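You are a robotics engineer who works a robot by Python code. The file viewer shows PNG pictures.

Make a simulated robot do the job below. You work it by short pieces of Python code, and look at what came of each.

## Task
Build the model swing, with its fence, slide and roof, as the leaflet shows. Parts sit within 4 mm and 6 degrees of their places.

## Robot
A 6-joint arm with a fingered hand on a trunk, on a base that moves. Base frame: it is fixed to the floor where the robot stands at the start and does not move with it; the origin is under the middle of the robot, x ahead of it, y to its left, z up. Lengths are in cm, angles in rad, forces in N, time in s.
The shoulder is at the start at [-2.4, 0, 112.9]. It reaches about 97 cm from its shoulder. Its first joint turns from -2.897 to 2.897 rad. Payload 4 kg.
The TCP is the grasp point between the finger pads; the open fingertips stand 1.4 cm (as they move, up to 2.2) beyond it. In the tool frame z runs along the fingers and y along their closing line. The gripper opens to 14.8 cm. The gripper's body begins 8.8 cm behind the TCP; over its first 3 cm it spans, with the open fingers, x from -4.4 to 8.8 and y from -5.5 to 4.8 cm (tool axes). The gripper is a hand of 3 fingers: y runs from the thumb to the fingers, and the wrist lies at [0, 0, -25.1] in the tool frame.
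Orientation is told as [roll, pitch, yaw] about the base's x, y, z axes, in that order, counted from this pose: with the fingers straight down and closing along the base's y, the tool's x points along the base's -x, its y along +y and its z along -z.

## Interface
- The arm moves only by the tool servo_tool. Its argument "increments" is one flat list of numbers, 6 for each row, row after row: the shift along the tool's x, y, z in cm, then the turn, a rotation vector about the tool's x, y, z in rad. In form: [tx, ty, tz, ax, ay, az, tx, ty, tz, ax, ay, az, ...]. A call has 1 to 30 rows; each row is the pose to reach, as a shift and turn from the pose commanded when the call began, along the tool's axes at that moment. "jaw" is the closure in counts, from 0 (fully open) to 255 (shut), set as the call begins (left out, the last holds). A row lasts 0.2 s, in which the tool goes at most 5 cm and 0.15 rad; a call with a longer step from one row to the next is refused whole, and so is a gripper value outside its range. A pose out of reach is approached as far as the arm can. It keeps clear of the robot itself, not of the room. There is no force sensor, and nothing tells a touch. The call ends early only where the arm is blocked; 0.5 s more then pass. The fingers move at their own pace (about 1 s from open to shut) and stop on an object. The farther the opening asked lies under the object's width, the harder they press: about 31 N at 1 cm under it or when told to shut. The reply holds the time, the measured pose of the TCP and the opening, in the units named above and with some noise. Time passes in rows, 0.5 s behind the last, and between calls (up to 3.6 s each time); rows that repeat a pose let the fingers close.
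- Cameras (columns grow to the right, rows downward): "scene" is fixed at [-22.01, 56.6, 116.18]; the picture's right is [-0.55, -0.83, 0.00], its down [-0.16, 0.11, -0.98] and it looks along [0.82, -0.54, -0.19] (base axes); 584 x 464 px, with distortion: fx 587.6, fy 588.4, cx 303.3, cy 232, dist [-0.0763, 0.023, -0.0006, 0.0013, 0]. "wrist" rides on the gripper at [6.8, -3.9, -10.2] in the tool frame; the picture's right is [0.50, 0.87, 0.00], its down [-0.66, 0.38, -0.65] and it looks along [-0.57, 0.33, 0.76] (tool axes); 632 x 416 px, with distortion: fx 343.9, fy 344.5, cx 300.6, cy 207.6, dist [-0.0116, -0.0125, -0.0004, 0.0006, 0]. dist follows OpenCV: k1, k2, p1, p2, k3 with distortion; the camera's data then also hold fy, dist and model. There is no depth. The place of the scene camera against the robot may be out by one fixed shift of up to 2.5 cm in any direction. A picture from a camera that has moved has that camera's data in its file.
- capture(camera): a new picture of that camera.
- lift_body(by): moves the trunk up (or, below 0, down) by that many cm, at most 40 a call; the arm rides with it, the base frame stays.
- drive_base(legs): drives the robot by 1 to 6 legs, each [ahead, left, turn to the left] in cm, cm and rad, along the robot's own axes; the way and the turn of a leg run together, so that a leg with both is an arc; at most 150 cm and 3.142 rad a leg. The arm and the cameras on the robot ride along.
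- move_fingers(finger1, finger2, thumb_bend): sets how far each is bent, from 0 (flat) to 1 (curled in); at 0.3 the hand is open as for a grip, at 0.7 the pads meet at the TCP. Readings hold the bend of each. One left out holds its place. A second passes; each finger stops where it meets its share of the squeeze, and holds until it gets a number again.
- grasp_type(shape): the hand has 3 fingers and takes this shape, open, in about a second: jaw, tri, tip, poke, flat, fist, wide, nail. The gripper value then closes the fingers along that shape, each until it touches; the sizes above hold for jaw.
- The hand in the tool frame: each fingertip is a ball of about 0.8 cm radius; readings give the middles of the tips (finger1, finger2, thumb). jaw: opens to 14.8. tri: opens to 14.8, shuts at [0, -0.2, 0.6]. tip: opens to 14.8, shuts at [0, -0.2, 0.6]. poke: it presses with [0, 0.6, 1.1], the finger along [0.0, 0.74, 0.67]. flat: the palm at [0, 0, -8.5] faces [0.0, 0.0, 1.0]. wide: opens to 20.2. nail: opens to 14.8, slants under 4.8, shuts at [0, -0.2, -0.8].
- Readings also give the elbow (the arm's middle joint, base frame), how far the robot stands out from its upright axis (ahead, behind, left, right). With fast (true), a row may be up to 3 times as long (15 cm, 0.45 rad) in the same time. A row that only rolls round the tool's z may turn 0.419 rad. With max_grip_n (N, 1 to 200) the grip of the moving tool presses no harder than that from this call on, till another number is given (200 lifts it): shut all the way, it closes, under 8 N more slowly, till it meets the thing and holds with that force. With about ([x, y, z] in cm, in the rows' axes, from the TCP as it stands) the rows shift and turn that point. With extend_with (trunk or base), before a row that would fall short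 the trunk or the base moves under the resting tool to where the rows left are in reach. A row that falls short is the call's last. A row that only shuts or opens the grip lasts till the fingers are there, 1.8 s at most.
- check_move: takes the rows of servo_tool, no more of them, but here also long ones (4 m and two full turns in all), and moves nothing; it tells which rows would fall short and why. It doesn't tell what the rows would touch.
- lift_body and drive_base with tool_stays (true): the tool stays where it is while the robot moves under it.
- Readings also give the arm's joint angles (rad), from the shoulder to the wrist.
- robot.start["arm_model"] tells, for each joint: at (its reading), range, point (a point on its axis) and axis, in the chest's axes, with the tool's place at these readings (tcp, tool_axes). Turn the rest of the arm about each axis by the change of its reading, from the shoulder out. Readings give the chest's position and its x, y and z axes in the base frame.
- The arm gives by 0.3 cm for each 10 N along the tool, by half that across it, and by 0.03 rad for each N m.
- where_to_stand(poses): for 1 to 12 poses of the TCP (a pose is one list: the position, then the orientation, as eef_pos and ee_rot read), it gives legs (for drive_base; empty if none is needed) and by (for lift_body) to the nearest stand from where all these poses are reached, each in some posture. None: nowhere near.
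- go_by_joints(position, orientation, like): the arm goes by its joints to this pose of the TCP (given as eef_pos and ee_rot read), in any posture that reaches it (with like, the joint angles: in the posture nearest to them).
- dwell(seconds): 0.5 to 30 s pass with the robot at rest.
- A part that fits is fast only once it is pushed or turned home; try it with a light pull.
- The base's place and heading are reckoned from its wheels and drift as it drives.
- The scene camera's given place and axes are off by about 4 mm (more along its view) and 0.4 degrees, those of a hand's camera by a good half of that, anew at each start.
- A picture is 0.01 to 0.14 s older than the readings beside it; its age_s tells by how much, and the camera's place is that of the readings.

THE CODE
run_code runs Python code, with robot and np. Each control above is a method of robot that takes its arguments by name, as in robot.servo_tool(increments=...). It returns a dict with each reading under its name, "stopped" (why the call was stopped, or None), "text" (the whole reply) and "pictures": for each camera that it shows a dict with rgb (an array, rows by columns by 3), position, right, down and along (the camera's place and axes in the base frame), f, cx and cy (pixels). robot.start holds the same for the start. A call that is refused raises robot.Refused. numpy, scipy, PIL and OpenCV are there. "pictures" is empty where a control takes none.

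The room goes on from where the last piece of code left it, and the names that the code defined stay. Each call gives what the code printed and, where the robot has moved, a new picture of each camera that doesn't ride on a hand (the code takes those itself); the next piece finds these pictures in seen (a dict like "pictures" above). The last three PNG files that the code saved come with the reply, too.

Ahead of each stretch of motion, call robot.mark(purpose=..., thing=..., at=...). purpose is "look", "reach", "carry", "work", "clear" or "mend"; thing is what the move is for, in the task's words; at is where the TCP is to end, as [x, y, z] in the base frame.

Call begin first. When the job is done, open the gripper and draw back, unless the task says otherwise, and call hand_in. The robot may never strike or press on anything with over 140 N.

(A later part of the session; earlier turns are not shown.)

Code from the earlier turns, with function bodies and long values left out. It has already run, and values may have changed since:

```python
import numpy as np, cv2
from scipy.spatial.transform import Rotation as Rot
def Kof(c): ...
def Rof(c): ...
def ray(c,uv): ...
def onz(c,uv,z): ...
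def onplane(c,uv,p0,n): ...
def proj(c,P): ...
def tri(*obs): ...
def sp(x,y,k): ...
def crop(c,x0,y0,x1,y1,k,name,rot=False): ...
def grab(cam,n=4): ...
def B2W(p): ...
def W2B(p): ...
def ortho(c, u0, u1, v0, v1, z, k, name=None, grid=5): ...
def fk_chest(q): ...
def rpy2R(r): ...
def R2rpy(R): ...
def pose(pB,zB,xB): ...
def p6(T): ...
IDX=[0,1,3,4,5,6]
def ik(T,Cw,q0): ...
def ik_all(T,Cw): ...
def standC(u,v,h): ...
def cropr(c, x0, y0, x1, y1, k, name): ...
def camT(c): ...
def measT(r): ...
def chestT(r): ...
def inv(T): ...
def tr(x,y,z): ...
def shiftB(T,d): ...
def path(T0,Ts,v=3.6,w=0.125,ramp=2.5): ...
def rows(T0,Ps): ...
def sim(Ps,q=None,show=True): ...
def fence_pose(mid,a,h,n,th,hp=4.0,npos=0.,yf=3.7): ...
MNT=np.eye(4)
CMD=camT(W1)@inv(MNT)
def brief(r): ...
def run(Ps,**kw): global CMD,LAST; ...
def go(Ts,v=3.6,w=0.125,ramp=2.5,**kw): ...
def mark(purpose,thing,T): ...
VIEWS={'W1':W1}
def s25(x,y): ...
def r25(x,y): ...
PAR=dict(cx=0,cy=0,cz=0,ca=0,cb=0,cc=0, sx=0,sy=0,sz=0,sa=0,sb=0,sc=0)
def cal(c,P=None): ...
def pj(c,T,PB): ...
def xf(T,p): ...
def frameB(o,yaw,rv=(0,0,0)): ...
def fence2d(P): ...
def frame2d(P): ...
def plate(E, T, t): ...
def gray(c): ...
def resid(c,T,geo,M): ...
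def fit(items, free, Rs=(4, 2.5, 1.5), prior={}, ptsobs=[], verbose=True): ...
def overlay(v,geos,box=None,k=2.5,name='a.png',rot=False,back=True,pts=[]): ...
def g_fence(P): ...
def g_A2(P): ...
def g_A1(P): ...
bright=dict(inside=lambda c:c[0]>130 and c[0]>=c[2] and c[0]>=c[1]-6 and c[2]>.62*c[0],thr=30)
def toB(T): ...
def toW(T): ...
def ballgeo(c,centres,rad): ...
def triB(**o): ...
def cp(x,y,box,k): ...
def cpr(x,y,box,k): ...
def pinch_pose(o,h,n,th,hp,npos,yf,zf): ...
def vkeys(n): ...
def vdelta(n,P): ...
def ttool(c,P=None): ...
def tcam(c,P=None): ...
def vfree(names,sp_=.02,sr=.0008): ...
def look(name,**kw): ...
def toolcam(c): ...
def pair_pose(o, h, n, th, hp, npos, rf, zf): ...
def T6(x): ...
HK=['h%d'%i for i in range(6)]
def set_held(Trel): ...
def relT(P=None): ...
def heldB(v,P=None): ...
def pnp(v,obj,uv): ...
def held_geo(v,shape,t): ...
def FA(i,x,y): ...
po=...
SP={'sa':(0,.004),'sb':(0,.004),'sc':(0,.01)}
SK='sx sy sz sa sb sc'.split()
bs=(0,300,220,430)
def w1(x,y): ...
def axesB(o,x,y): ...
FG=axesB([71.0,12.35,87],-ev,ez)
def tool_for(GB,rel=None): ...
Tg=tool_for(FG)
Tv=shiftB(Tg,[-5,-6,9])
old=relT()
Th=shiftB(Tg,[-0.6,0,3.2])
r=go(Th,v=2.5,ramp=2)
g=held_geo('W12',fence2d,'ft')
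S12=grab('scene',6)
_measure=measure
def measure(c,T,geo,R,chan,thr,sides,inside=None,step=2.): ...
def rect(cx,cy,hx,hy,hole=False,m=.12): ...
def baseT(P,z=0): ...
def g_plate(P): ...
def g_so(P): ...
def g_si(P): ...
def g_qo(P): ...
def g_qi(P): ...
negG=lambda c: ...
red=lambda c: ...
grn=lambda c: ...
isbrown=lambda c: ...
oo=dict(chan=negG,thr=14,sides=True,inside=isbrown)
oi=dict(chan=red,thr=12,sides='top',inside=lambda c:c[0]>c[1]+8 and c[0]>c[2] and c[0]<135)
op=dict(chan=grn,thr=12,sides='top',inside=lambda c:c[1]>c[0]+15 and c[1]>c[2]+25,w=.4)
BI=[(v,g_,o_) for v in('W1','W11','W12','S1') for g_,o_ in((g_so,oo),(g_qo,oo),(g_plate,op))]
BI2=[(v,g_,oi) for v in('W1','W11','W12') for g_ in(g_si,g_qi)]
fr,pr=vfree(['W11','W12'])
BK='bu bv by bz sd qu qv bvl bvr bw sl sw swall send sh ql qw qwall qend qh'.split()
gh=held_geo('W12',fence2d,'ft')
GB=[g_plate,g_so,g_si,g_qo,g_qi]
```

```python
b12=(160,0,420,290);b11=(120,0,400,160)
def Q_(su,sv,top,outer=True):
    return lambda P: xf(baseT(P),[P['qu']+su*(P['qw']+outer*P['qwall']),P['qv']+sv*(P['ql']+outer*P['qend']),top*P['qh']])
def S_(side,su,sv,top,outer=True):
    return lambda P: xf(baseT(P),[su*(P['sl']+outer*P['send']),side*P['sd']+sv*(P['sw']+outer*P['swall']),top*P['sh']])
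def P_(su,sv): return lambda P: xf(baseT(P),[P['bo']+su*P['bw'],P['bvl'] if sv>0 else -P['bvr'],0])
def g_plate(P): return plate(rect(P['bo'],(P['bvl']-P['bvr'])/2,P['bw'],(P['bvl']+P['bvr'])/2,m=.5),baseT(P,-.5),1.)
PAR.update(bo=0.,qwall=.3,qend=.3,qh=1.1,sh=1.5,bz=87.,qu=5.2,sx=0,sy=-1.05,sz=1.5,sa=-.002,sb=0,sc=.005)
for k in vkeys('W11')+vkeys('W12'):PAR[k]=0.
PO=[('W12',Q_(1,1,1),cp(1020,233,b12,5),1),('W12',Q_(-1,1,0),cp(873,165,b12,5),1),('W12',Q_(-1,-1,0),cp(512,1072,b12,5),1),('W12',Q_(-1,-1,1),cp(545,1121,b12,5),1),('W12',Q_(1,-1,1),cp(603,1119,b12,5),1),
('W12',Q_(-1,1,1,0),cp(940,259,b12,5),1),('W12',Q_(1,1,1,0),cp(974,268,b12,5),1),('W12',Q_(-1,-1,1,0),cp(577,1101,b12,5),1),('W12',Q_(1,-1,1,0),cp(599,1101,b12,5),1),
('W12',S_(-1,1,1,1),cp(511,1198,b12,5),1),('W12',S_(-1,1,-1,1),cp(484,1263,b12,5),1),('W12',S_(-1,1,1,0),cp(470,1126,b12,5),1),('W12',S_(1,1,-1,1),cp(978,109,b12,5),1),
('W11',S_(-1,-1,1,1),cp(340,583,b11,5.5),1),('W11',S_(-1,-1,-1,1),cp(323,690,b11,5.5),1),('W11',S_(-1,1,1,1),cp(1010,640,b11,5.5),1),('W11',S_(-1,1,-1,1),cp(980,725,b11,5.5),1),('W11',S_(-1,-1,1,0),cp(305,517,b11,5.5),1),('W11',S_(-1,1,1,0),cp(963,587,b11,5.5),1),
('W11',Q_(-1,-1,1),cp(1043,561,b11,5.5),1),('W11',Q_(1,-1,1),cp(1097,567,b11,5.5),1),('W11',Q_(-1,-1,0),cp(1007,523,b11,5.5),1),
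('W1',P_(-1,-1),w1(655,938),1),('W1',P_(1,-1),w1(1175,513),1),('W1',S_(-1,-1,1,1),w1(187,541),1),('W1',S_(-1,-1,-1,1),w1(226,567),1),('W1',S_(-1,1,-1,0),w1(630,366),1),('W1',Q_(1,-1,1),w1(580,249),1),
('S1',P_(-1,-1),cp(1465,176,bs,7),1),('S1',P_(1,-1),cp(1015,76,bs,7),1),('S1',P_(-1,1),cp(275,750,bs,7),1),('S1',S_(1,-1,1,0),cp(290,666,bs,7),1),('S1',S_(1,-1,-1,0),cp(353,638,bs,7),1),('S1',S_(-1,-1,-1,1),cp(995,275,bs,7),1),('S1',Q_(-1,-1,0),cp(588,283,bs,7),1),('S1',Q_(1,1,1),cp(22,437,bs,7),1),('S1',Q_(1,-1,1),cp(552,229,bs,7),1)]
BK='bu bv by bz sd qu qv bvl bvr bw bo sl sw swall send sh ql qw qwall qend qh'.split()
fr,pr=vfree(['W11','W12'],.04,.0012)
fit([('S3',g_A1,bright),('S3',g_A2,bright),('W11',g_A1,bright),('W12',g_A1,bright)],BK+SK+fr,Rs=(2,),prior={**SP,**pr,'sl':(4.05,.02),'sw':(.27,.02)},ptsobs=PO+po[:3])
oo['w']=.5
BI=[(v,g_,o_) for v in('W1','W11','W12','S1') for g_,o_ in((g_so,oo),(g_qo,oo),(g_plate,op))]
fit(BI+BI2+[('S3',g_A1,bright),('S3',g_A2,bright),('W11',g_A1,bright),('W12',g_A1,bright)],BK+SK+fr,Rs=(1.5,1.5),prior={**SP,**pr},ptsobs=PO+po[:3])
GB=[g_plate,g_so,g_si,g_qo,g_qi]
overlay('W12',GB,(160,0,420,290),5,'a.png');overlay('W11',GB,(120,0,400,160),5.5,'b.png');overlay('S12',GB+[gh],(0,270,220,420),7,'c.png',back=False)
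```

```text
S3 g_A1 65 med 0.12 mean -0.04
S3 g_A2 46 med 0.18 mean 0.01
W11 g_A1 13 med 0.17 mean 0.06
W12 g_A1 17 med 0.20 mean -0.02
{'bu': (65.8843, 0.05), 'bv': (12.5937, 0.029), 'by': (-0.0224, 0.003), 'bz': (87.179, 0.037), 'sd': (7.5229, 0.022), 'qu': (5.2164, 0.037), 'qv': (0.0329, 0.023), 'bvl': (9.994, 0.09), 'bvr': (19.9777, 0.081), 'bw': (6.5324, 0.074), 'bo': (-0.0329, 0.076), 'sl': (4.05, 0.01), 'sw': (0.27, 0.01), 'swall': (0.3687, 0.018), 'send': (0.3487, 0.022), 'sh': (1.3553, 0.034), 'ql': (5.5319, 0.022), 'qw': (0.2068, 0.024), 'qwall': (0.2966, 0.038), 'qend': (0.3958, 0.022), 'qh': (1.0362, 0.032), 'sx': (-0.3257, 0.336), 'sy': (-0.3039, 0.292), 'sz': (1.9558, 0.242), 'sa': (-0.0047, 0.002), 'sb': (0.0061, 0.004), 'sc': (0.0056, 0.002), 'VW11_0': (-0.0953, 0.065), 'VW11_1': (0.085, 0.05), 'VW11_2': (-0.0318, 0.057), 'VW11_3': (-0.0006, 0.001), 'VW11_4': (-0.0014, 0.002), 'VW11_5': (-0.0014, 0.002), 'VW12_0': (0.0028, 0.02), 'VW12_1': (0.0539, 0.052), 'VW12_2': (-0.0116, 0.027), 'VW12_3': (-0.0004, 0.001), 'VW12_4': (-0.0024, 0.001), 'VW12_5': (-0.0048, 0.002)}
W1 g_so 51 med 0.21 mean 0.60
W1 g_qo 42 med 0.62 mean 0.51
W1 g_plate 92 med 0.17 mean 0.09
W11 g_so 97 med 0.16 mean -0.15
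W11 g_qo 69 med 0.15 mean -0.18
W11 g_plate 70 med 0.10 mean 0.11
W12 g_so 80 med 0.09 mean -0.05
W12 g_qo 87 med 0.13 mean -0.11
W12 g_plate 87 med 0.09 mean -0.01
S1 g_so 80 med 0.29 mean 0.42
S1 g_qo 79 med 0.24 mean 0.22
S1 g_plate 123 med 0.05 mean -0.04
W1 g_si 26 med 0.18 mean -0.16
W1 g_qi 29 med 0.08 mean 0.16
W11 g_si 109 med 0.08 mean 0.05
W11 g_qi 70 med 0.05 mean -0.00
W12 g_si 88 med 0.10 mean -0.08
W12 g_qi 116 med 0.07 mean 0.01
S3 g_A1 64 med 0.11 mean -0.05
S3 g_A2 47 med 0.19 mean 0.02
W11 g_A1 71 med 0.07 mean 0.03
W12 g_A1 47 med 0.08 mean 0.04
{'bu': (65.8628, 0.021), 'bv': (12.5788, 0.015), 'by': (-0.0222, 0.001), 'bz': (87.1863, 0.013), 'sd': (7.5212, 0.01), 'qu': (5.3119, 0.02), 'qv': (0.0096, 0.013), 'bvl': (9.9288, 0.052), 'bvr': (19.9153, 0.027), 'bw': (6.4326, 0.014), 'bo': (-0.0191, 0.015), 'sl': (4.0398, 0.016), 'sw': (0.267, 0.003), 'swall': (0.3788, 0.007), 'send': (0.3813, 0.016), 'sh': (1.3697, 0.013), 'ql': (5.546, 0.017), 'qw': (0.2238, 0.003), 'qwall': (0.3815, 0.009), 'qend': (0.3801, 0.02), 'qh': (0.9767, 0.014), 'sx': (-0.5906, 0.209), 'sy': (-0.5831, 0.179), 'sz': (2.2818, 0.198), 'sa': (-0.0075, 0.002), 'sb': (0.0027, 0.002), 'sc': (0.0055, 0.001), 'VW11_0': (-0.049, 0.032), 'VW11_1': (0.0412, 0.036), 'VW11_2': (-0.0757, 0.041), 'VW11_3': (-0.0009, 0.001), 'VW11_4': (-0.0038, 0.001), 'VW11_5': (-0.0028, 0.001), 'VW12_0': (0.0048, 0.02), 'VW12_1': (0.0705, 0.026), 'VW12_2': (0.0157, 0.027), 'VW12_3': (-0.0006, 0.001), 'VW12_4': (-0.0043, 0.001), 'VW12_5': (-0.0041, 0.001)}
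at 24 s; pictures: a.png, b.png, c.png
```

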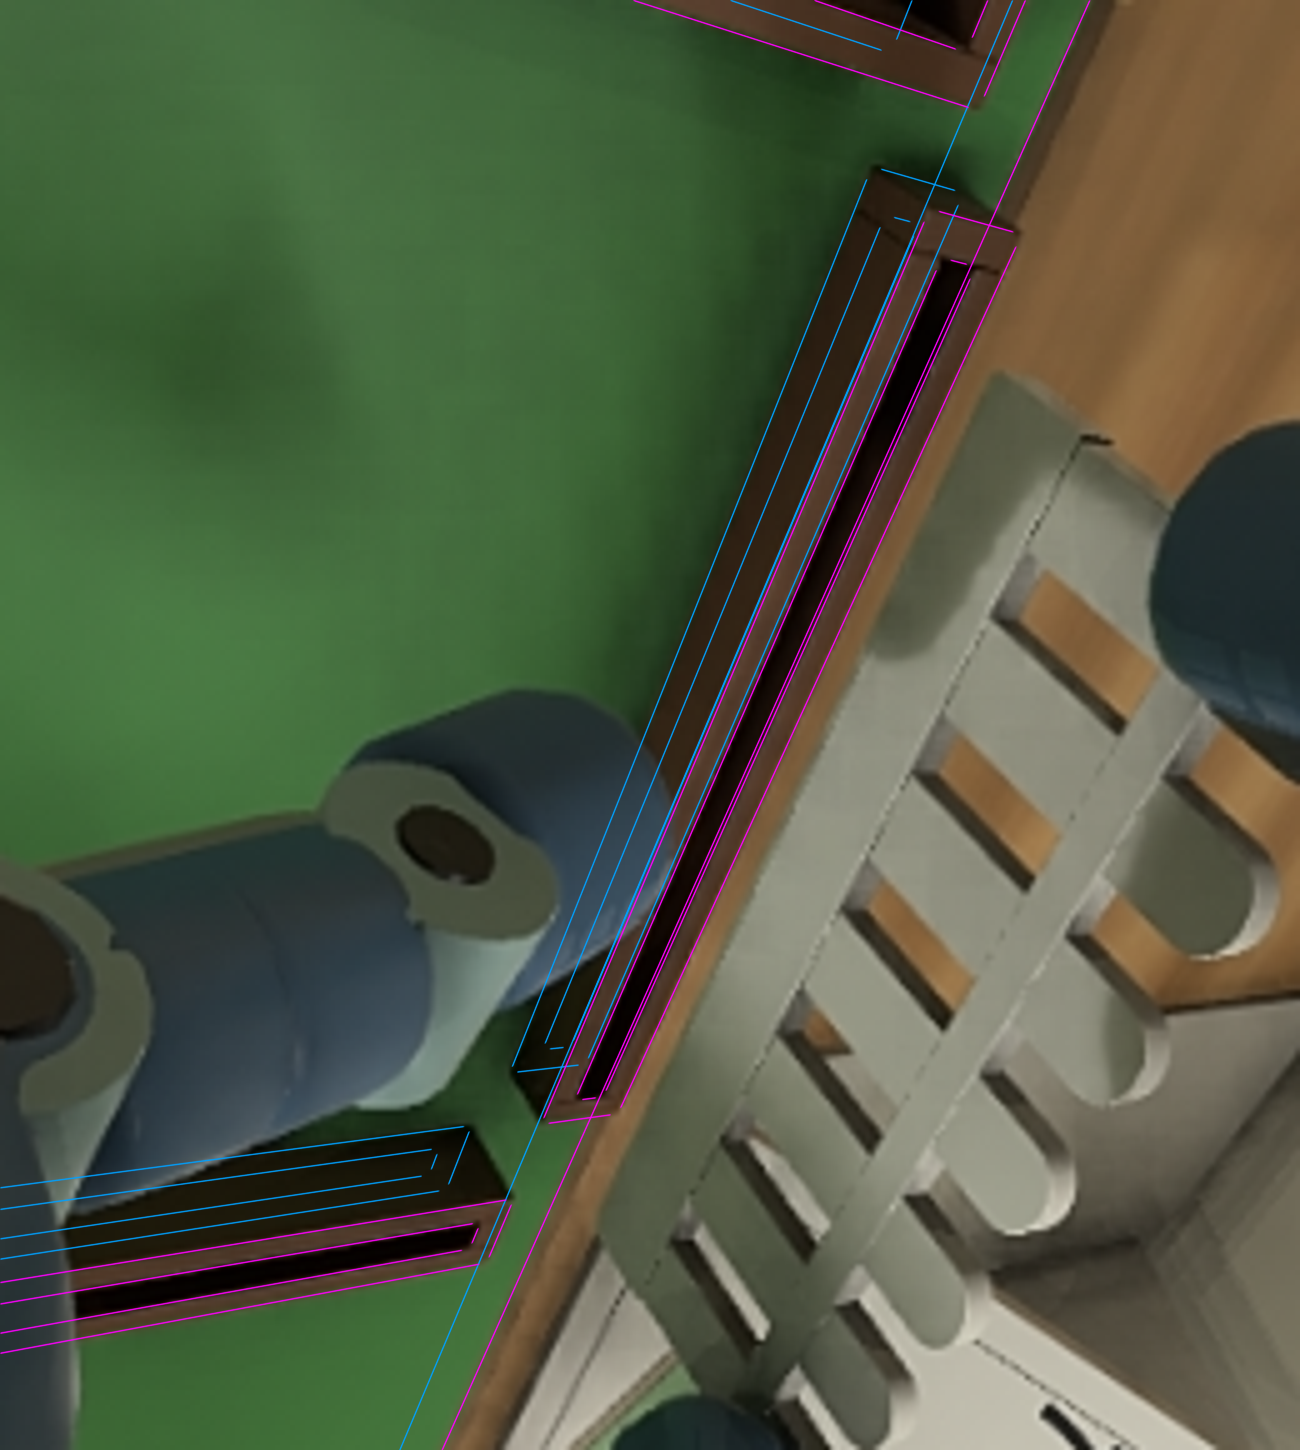

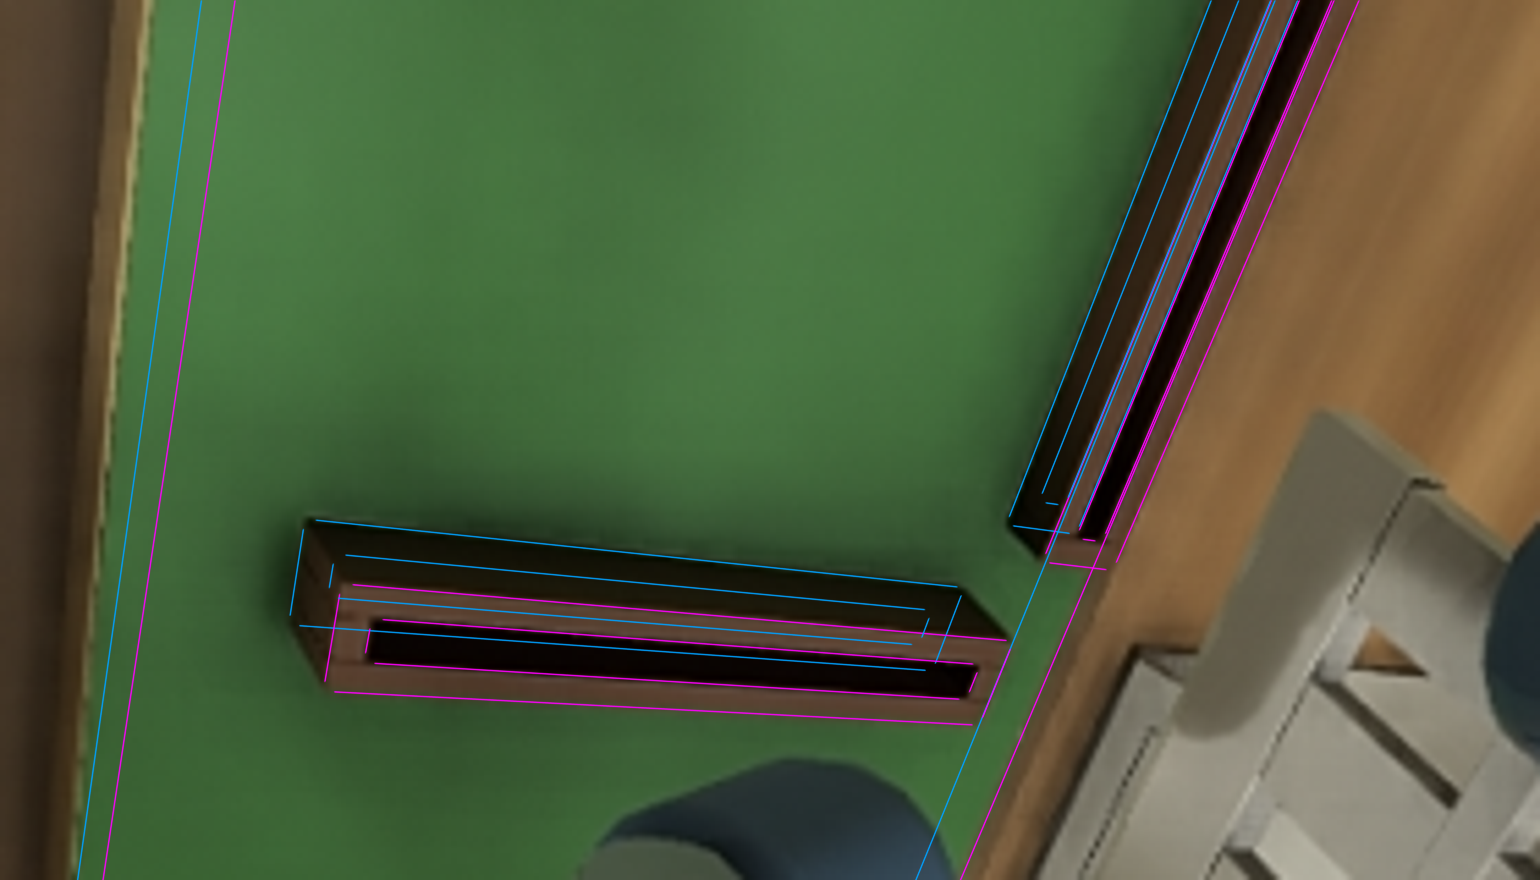

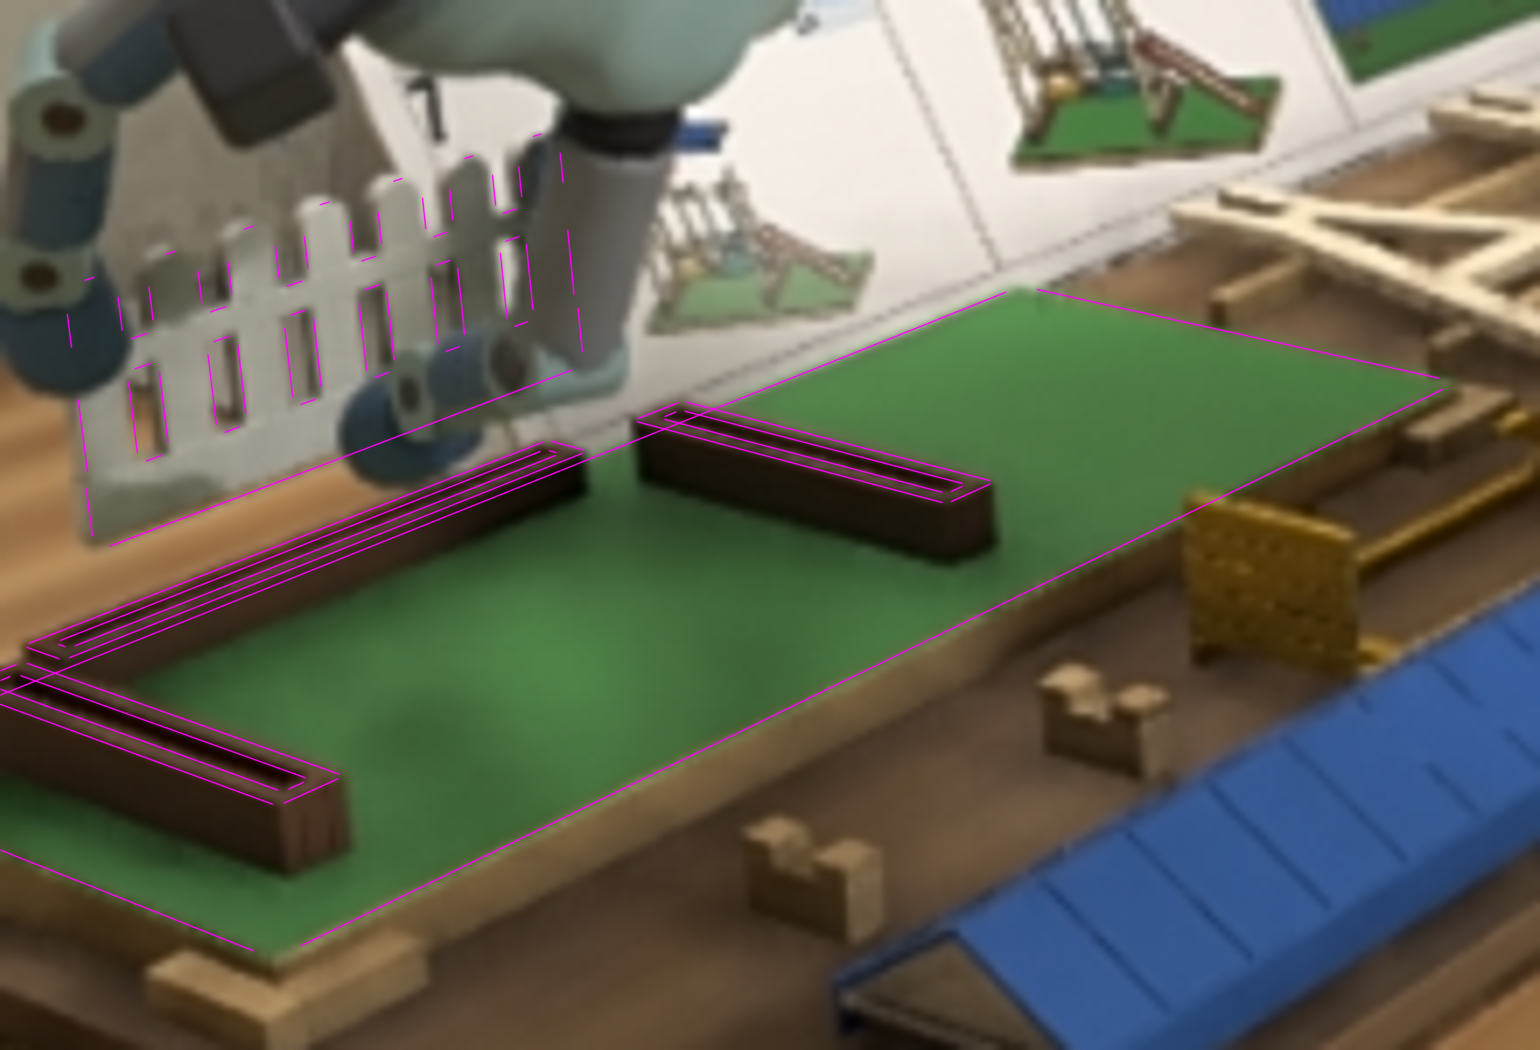

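```python
def baseaxes():
    B=baseT(PAR);return B[:3,0],B[:3,1],B[:3,2]
eu,ev,ez=baseaxes()
def fence_goal(dz=0): return axesB(xf(baseT(PAR),[PAR['qu'],PAR['qv'],dz]),-ev,ez)
def cmd_for(v,GB):
    # command that takes the held thing to GB, using the tool pose as fitted in view v
    c=VIEWS[v];return c['cmd']@inv(ttool(c))@toW(GB)@inv(relT())
def report(v,GB):
    D=inv(GB)@heldB(v);print('offset in goal axes',D[:3,3],'rot deg',np.degrees(Rot.from_matrix(D[:3,:3]).as_rotvec()))
report('W12',fence_goal())
T1=cmd_for('W12',fence_goal(PAR['qh']+.3))
mark('carry','fence',T1)
r=go(T1,v=1.0,ramp=1.5);print(r['fingertips'])
W13=look('W13',n=6,save=None)
def locate(v,items=None,Rs=(4,2.5,1.5),verbose=False):
    fr,pr=vfree([v],.12,.004)
    items=items or [(v,g_,o_) for g_,o_ in((g_so,oo),(g_qo,oo),(g_plate,op),(g_si,oi),(g_qi,oi))]
    Ms=fit(items,fr,Rs=Rs,prior=pr,verbose=verbose)
    print(v,'delta',np.round([PAR[k] for k in fr],4).tolist(),[len(M) for M in Ms])
def seed(v,frm):
    for a,b in zip(vkeys(v),vkeys(frm)):PAR[a]=PAR.get(b,0.)
seed('W13','W12');locate('W13',verbose=True)
gh=held_geo('W13',fence2d,'ft');report('W13',fence_goal())
overlay('W13',[g_so,g_si,g_qo,g_qi,gh],(230,40,450,320),5,'a.png',back=False);crop(W13,230,40,450,320,5,'b.png')
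```

```text
offset in goal axes [0.21 2.91 0.78] rot deg [-0.21 -0.17  0.27]
t 25.6 stop None posB [67.29 14.54 91.88] err [-0.2  -0.09  0.03] rot [0.0, 0.001, 0.0] w 3.82 bend [0.49, 0.34, 0.68] q [-0.583, 0.695, 0.0, 1.595, -0.915, 0.407, 1.525]
[[4.05, 2.25, 0.78], [-6.67, 3.7, 0.71], [0.0, -1.25, 0.59]]
W13 tool-cmd [ 0.03 -0.17  0.1 ] [-0.0, 0.0008, 0.0007] sd [0. 0. 0.]
W13 g_so 97 med 0.12 mean -0.14
W13 g_qo 54 med 0.06 mean -0.02
W13 g_plate 89 med 0.05 mean 0.01
W13 g_si 111 med 0.10 mean -0.00
W13 g_qi 60 med 0.08 mean 0.05
{'VW13_0': (-0.0168, 0.012), 'VW13_1': (0.1027, 0.028), 'VW13_2': (-0.027, 0.011), 'VW13_3': (-0.0022, 0.002), 'VW13_4': (-0.0056, 0.001), 'VW13_5': (-0.0038, 0.001)}
W13 delta [-0.0168, 0.1027, -0.027, -0.0022, -0.0056, -0.0038] [97, 54, 89, 111, 60]
offset in goal axes [-0.03  1.3  -0.01] rot deg [ 0.3  -0.16  0.07]
at 26 s; pictures: scene, a.png, b.png
```

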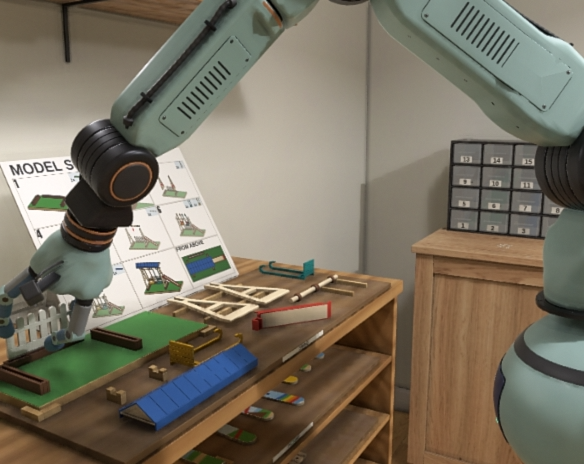

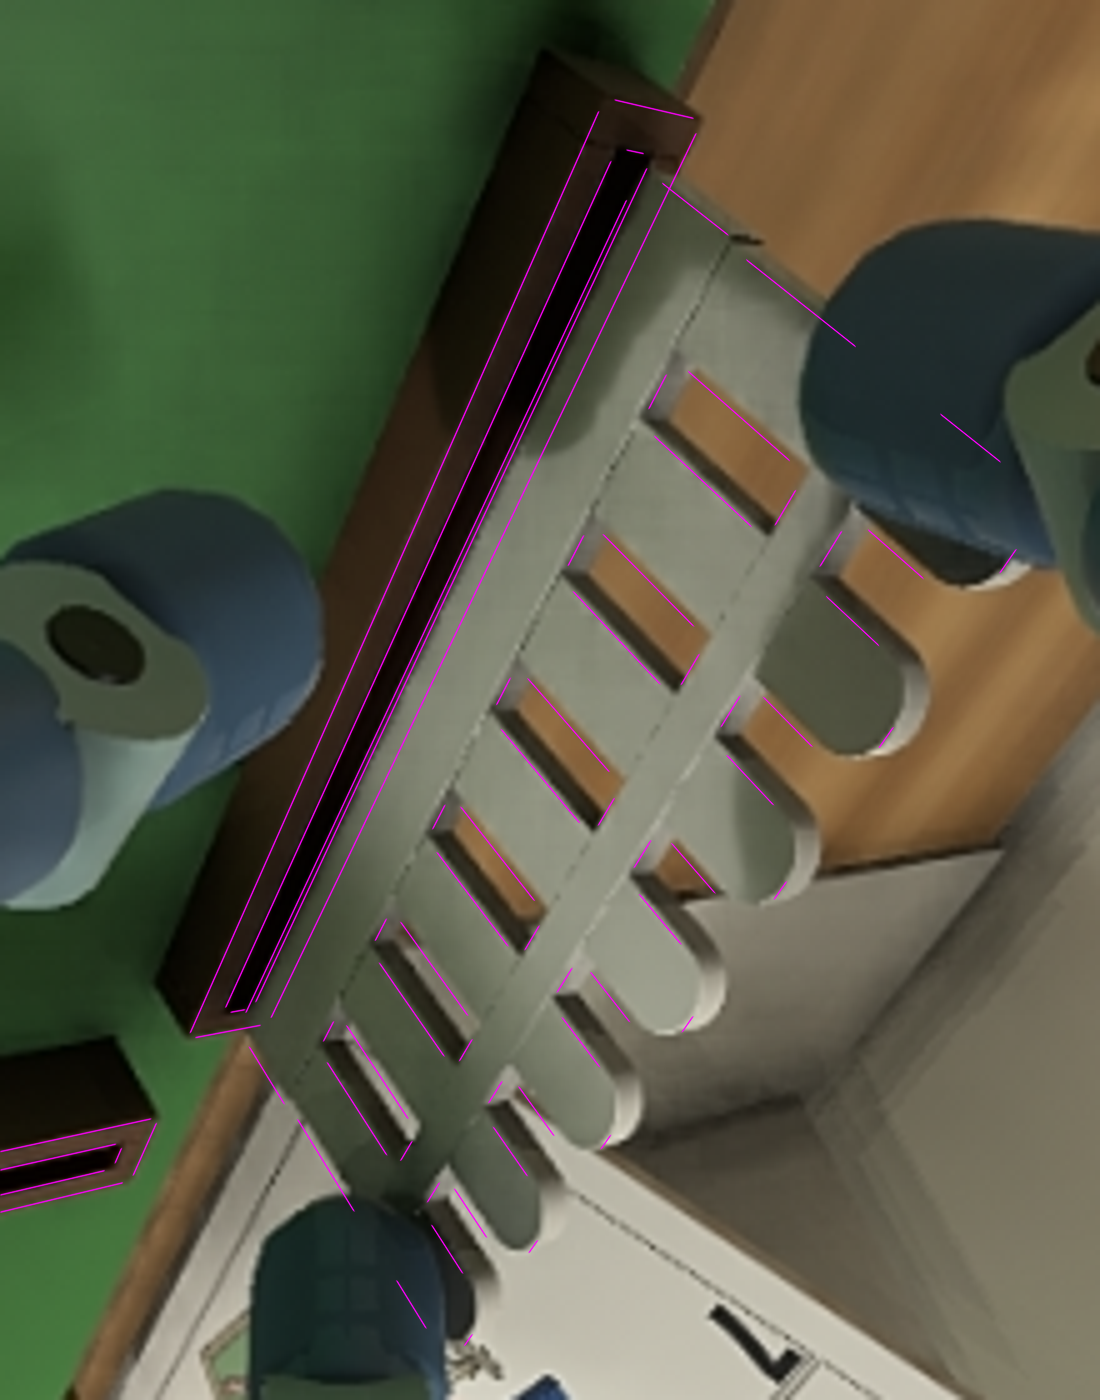

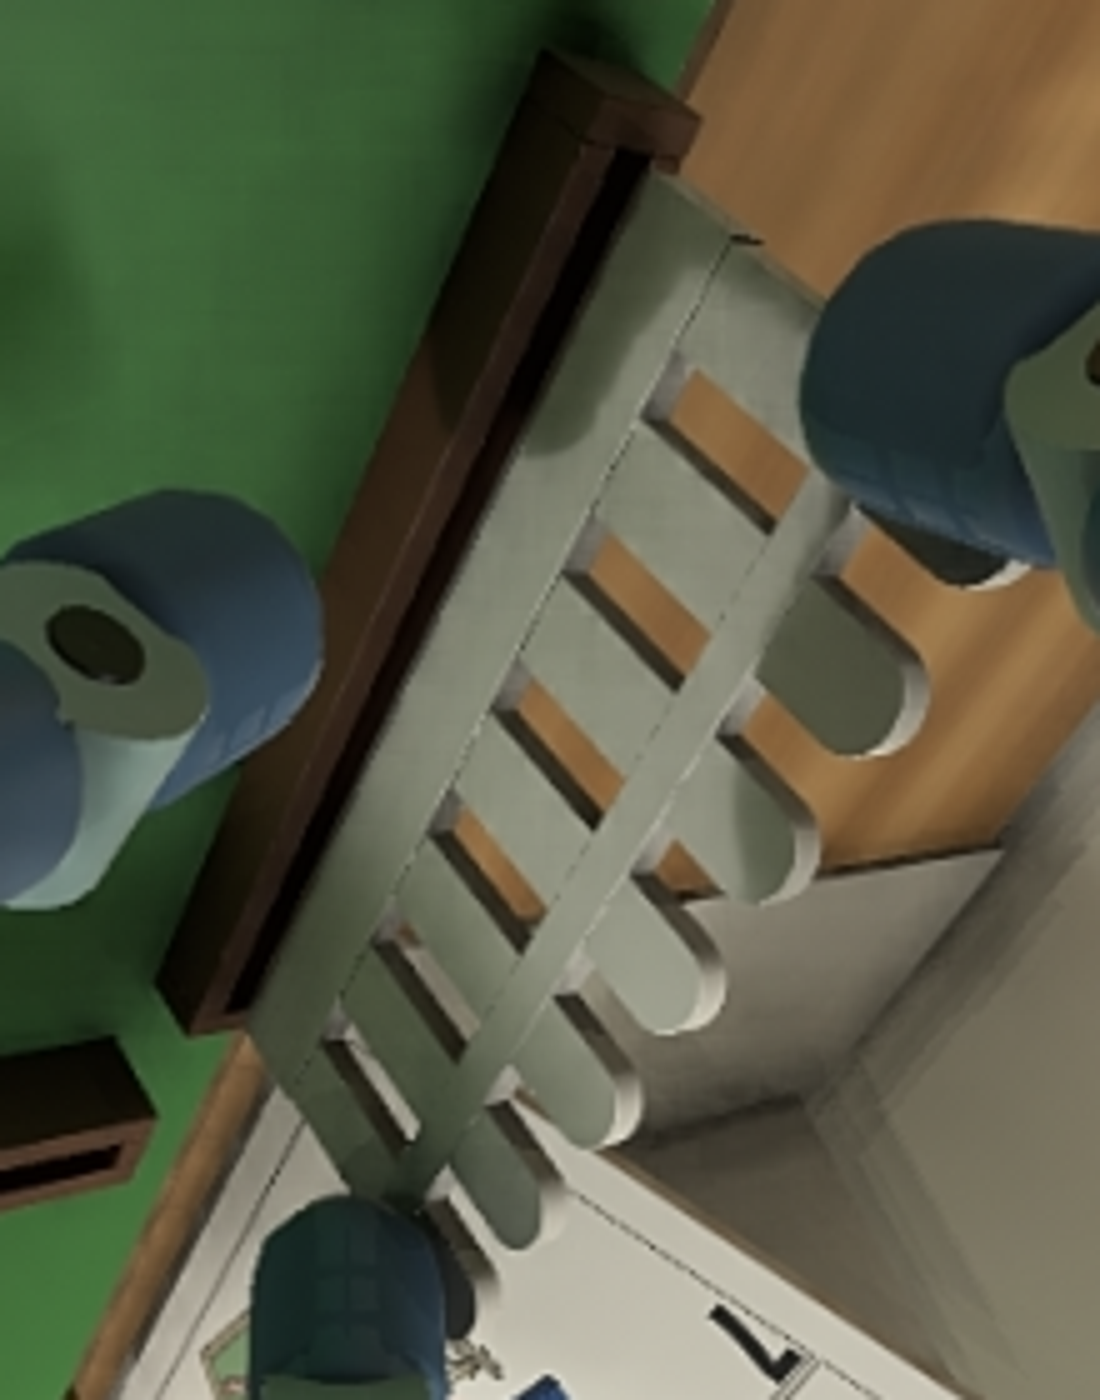

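```python
T1=cmd_for('W13',fence_goal(0.5))
mark('carry','fence',T1)
r=go(T1,v=.35,ramp=1);print(r['fingertips'])
W14=look('W14',n=5,save=None)
seed('W14','W13');locate('W14')
gh=held_geo('W14',fence2d,'ft');report('W14',fence_goal())
overlay('W14',[g_so,g_si,g_qo,g_qi,gh],(230,40,450,320),5,'a.png',back=False)
```

```text
t 26.7 stop None posB [67.17 14.56 90.95] err [-0.32 -0.02 -0.12] rot [-0.006, -0.001, 0.002] w 3.82 bend [0.49, 0.34, 0.68] q [-0.583, 0.707, 0.0, 1.597, -0.944, 0.396, 1.555]
[[4.05, 2.25, 0.78], [-6.67, 3.7, 0.71], [0.0, -1.25, 0.59]]
W14 tool-cmd [-0.05 -0.1  -0.  ] [-0.0058, -0.0027, 0.0013] sd [0. 0. 0.]
W14 delta [0.0515, 0.0047, 0.0376, -0.0021, -0.0046, -0.0022] [107, 63, 90, 128, 0]
offset in goal axes [0.02 0.54 0.04] rot deg [ 0.29 -0.21  0.1 ]
at 27 s; pictures: scene, a.png
```

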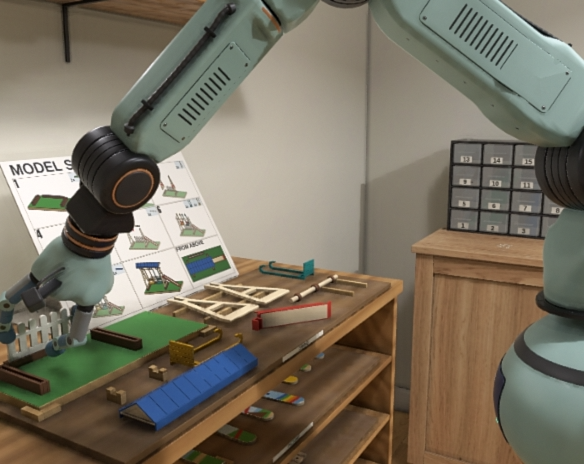

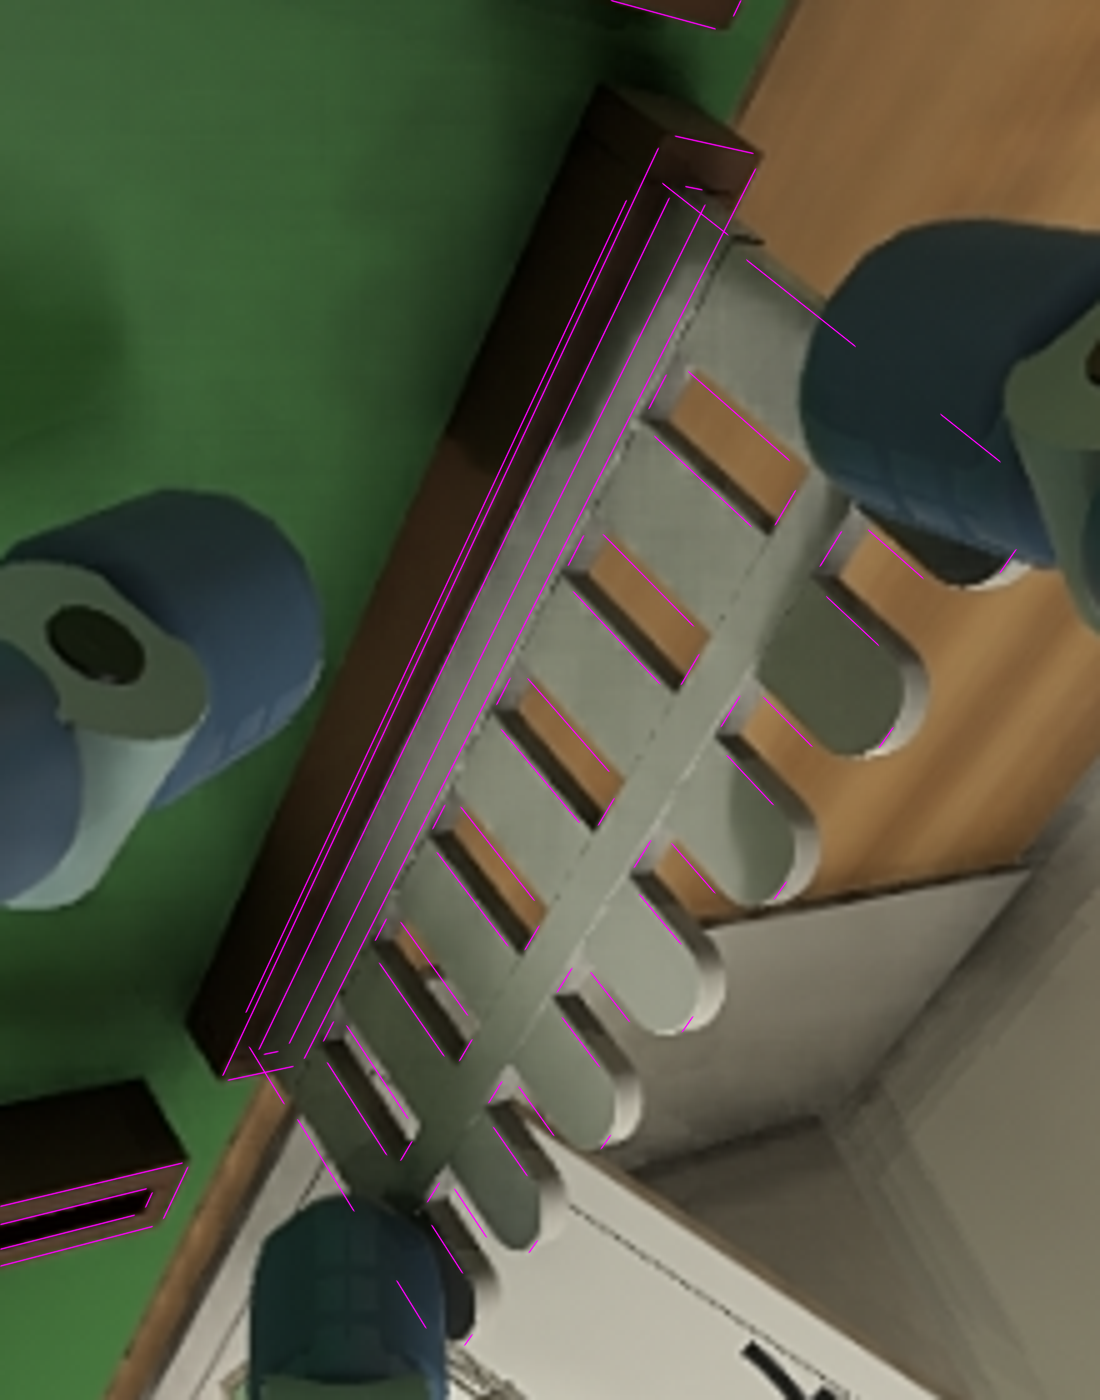

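```python
T1=cmd_for('W14',fence_goal(-0.06))
mark('carry','fence',T1)
r=go(T1,v=.35,ramp=1);print(r['fingertips'])
W15=look('W15',n=5,save=None)
seed('W15','W14');locate('W15')
gh=held_geo('W15',fence2d,'ft');report('W15',fence_goal())
def g_fg(P): return plate(fence2d(P),fence_goal(),P['ft'])
overlay('W15',[g_qo,g_fg],(230,40,450,320),5,'a.png',back=False)
```

```text
t 27.7 stop None posB [67.32 14.41 90.42] err [-0.22 -0.17 -0.07] rot [0.001, -0.001, -0.001] w 3.82 bend [0.49, 0.34, 0.68] q [-0.576, 0.716, 0.0, 1.593, -0.922, 0.386, 1.529]
[[4.18, 2.22, 0.78], [-6.42, 3.75, 0.7], [0.0, -1.25, 0.59]]
W15 tool-cmd [-0.06 -0.08  0.02] [-0.0, -0.0001, -0.0011] sd [0. 0. 0.]
W15 delta [0.0095, -0.0486, 0.0172, -0.0015, -0.0067, -0.0016] [108, 71, 89, 141, 0]
offset in goal axes [ 0.05 -0.11  0.06] rot deg [-0.35  0.15 -0.02]
at 28 s; pictures: scene, a.png
```

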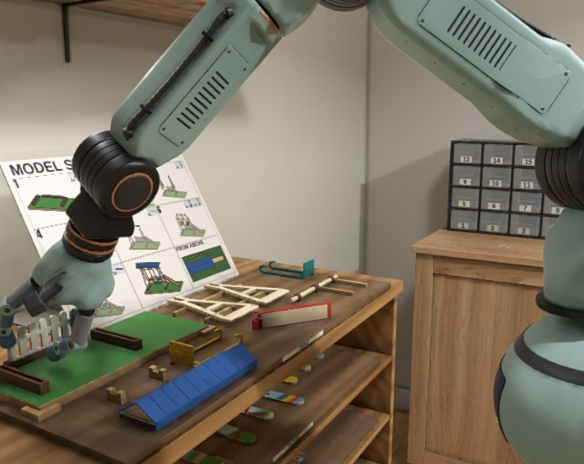

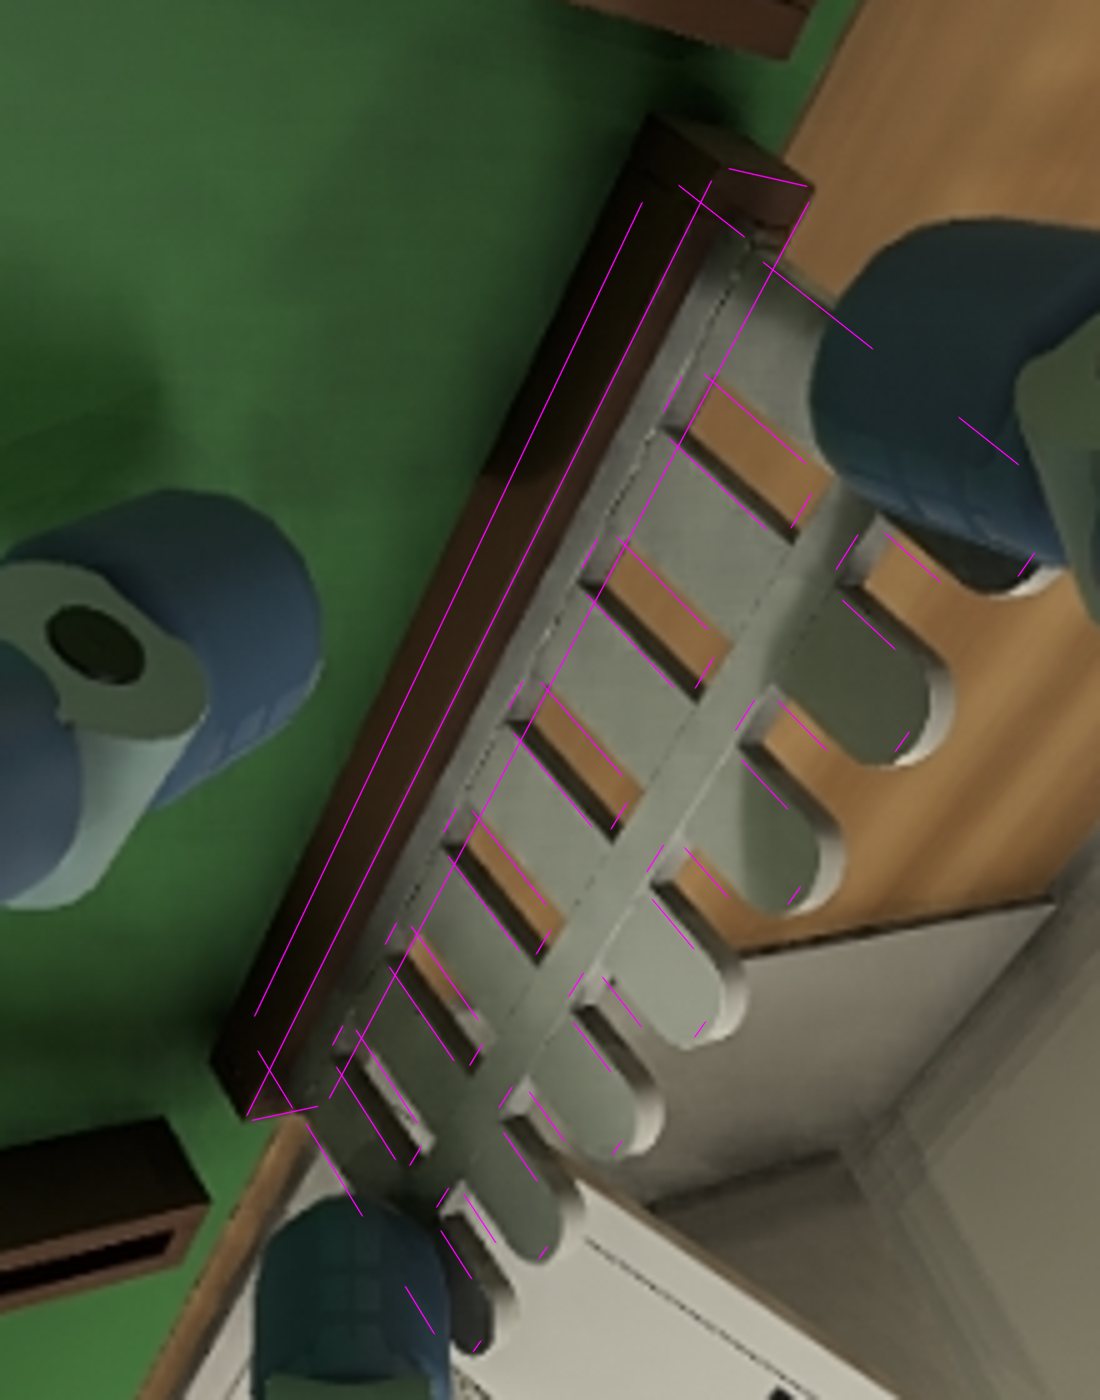

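```python
Tb=shiftB(CMD,[-3.2,-.4,4.0])
mark('clear','fence',Tb)
r=robot.move_fingers(finger1=0.36,finger2=0.3);LAST=r;brief(r);print(r['fingertips'])
FGt=fence_goal(.1)
print(xf(inv(FGt),xf(toB(ttool(W15)),r['fingertips'])))
W16=look('W16',n=2)
```

```text
t 28.9 stop None posB [67.34 14.39 90.4 ] err [-0.19 -0.19 -0.09] rot [0.0, 0.0, 0.0] w 6.12 bend [0.37, 0.29, 0.68] q [-0.576, 0.717, 0.0, 1.593, -0.918, 0.384, 1.525]
[[6.07, 3.29, 0.84], [-7.24, 4.09, 0.55], [0.0, -1.25, 0.59]]
[[-7.45  4.67 -0.16]
 [ 5.82  3.82  0.84]
 [-2.16  1.97  4.56]]
W16 tool-cmd [-0.08 -0.07  0.06] [0.0011, 0.0008, -0.0006] sd [0. 0. 0.]
at 29 s; pictures: scene, a.png
```

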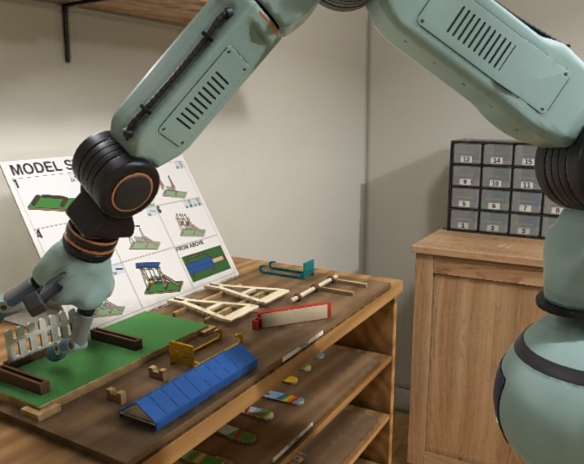

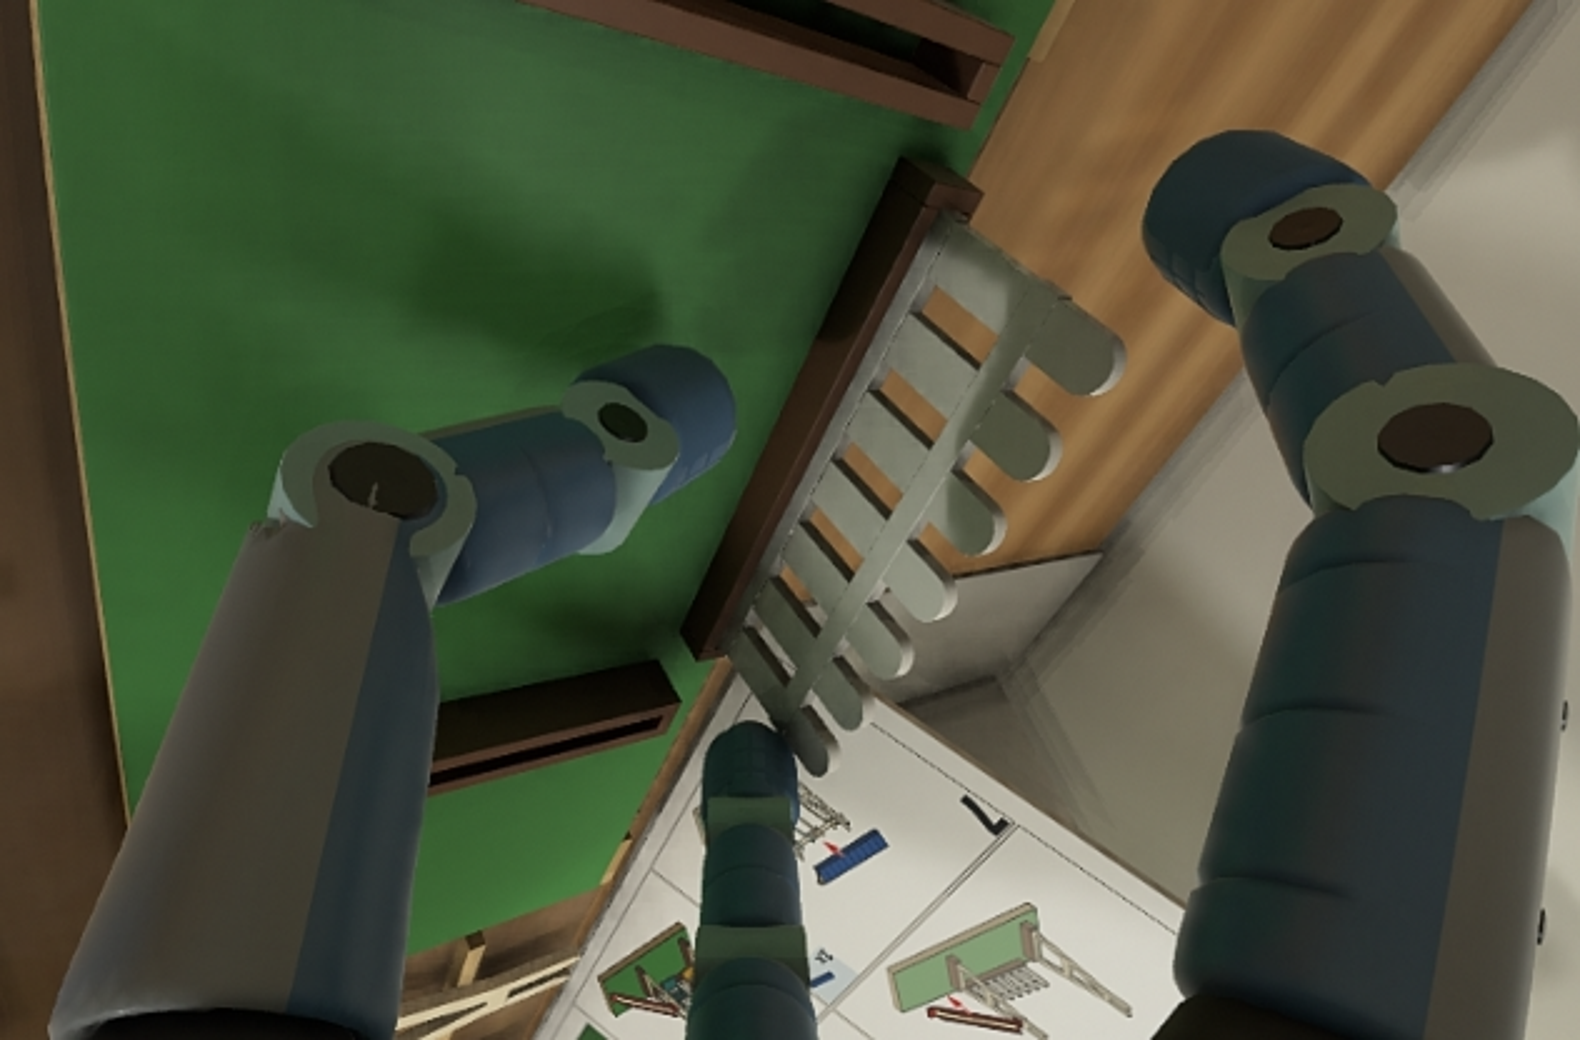

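```python
def frameT(i,P=None):
    P=PAR if P is None else P
    return frameB([P['A%du'%i],P['A%dv'%i],P['Az']-P['At']/2],P['A%dy'%i])
ATILT=np.radians(27)
def frame_grasp(F,npos=0.05,hp=9.3,yf=2.05,zf=.6): return pinch_pose(F[:3,3],F[:3,1],F[:3,2],ATILT,hp,npos,yf,zf)
Tg1=frame_grasp(frameT(1));Tpre=shiftB(Tg1,[0,0,4])
Tv=pose([63,0,97],[.15,0,-1],[0,1,0])
Q=sim(path(CMD,[Tb,Tv]));Q=sim(path(Tv,[Tpre]),Q[-1]);Q=sim(path(Tpre,[Tg1]),Q[-1])
print('wrist',W2B((Tpre@tr(0,0,-25.1))[:3,3]),'cam',W2B((Tg1@MNT)[:3,3]))
def frame_goal(side,dz=0): return axesB(xf(baseT(PAR),[0,side*PAR['sd'],dz]),eu,ez)
rel=inv(Tg1)@toW(frameT(1))
Tpl=toW(frame_goal(1))@inv(rel);print(toB(Tpl))
Q=sim(path(Tg1,[shiftB(Tg1,[-2,0,7]),shiftB(Tpl,[-3,-14,9]),shiftB(Tpl,[0,0,3])]),Q[-1]);print(Q[::3][:,IDX])
mark('clear','fence',Tv)
r=go([Tb,Tv])
W17=look('W17',n=6)
```

```text
n 9 maxerr 0.00 maxstep [0.06 0.07 0.06 0.3  0.07 0.36] end [-0.32  0.51  1.63 -0.13  0.74  0.4 ] min|q6| 0.40 margin 0.87
n 8 maxerr 0.00 maxstep [0.06 0.11 0.16 0.05 0.17 0.08] end [-0.03  1.    0.87  0.02  1.62  0.05] min|q6| 0.77 margin 0.39
n 3 maxerr 0.00 maxstep [0.   0.04 0.   0.   0.03 0.  ] end [-0.03  1.06  0.87  0.02  1.56  0.05] min|q6| 1.56 margin 0.40
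wrist [ 76.11 -14.7  114.91] cam [66.05 -7.65 99.38]
[[-1.    0.01  0.02 66.  ]
 [ 0.02  0.45  0.89 18.58]
 [-0.    0.89 -0.45 94.93]
 [ 0.    0.    0.    1.  ]]
n 26 maxerr 0.00 maxstep [0.06 0.09 0.12 0.1  0.1  0.16] end [-0.22  0.82  1.43  1.36  1.06 -2.27] min|q6| 1.01 margin 0.42
[[-0.03  1.04  0.88  0.02  1.56  0.05]
 [-0.03  0.81  1.11  0.04  1.51 -0.02]
 [-0.    0.6   1.39  0.17  1.25 -0.37]
 [ 0.03  0.48  1.57  0.39  1.08 -0.79]
 [ 0.06  0.44  1.67  0.67  1.01 -1.27]
 [ 0.06  0.47  1.7   0.95  1.05 -1.75]
 [ 0.04  0.56  1.67  1.16  1.17 -2.16]
 [-0.08  0.67  1.58  1.29  1.16 -2.31]
 [-0.21  0.81  1.44  1.36  1.07 -2.27]]
t 31.1 stop None posB [62.91  0.11 96.98] err [-0.09  0.11 -0.02] rot [0.001, 0.001, -0.001] w 6.28 bend [0.36, 0.3, 0.68] q [-0.323, 0.504, 0.0, 1.637, -0.127, 0.74, 0.401]
W17 tool-cmd [ 0.15 -0.12  0.16] [0.0018, -0.0031, 0.0004] sd [0. 0. 0.]
at 31 s; pictures: scene, a.png
```

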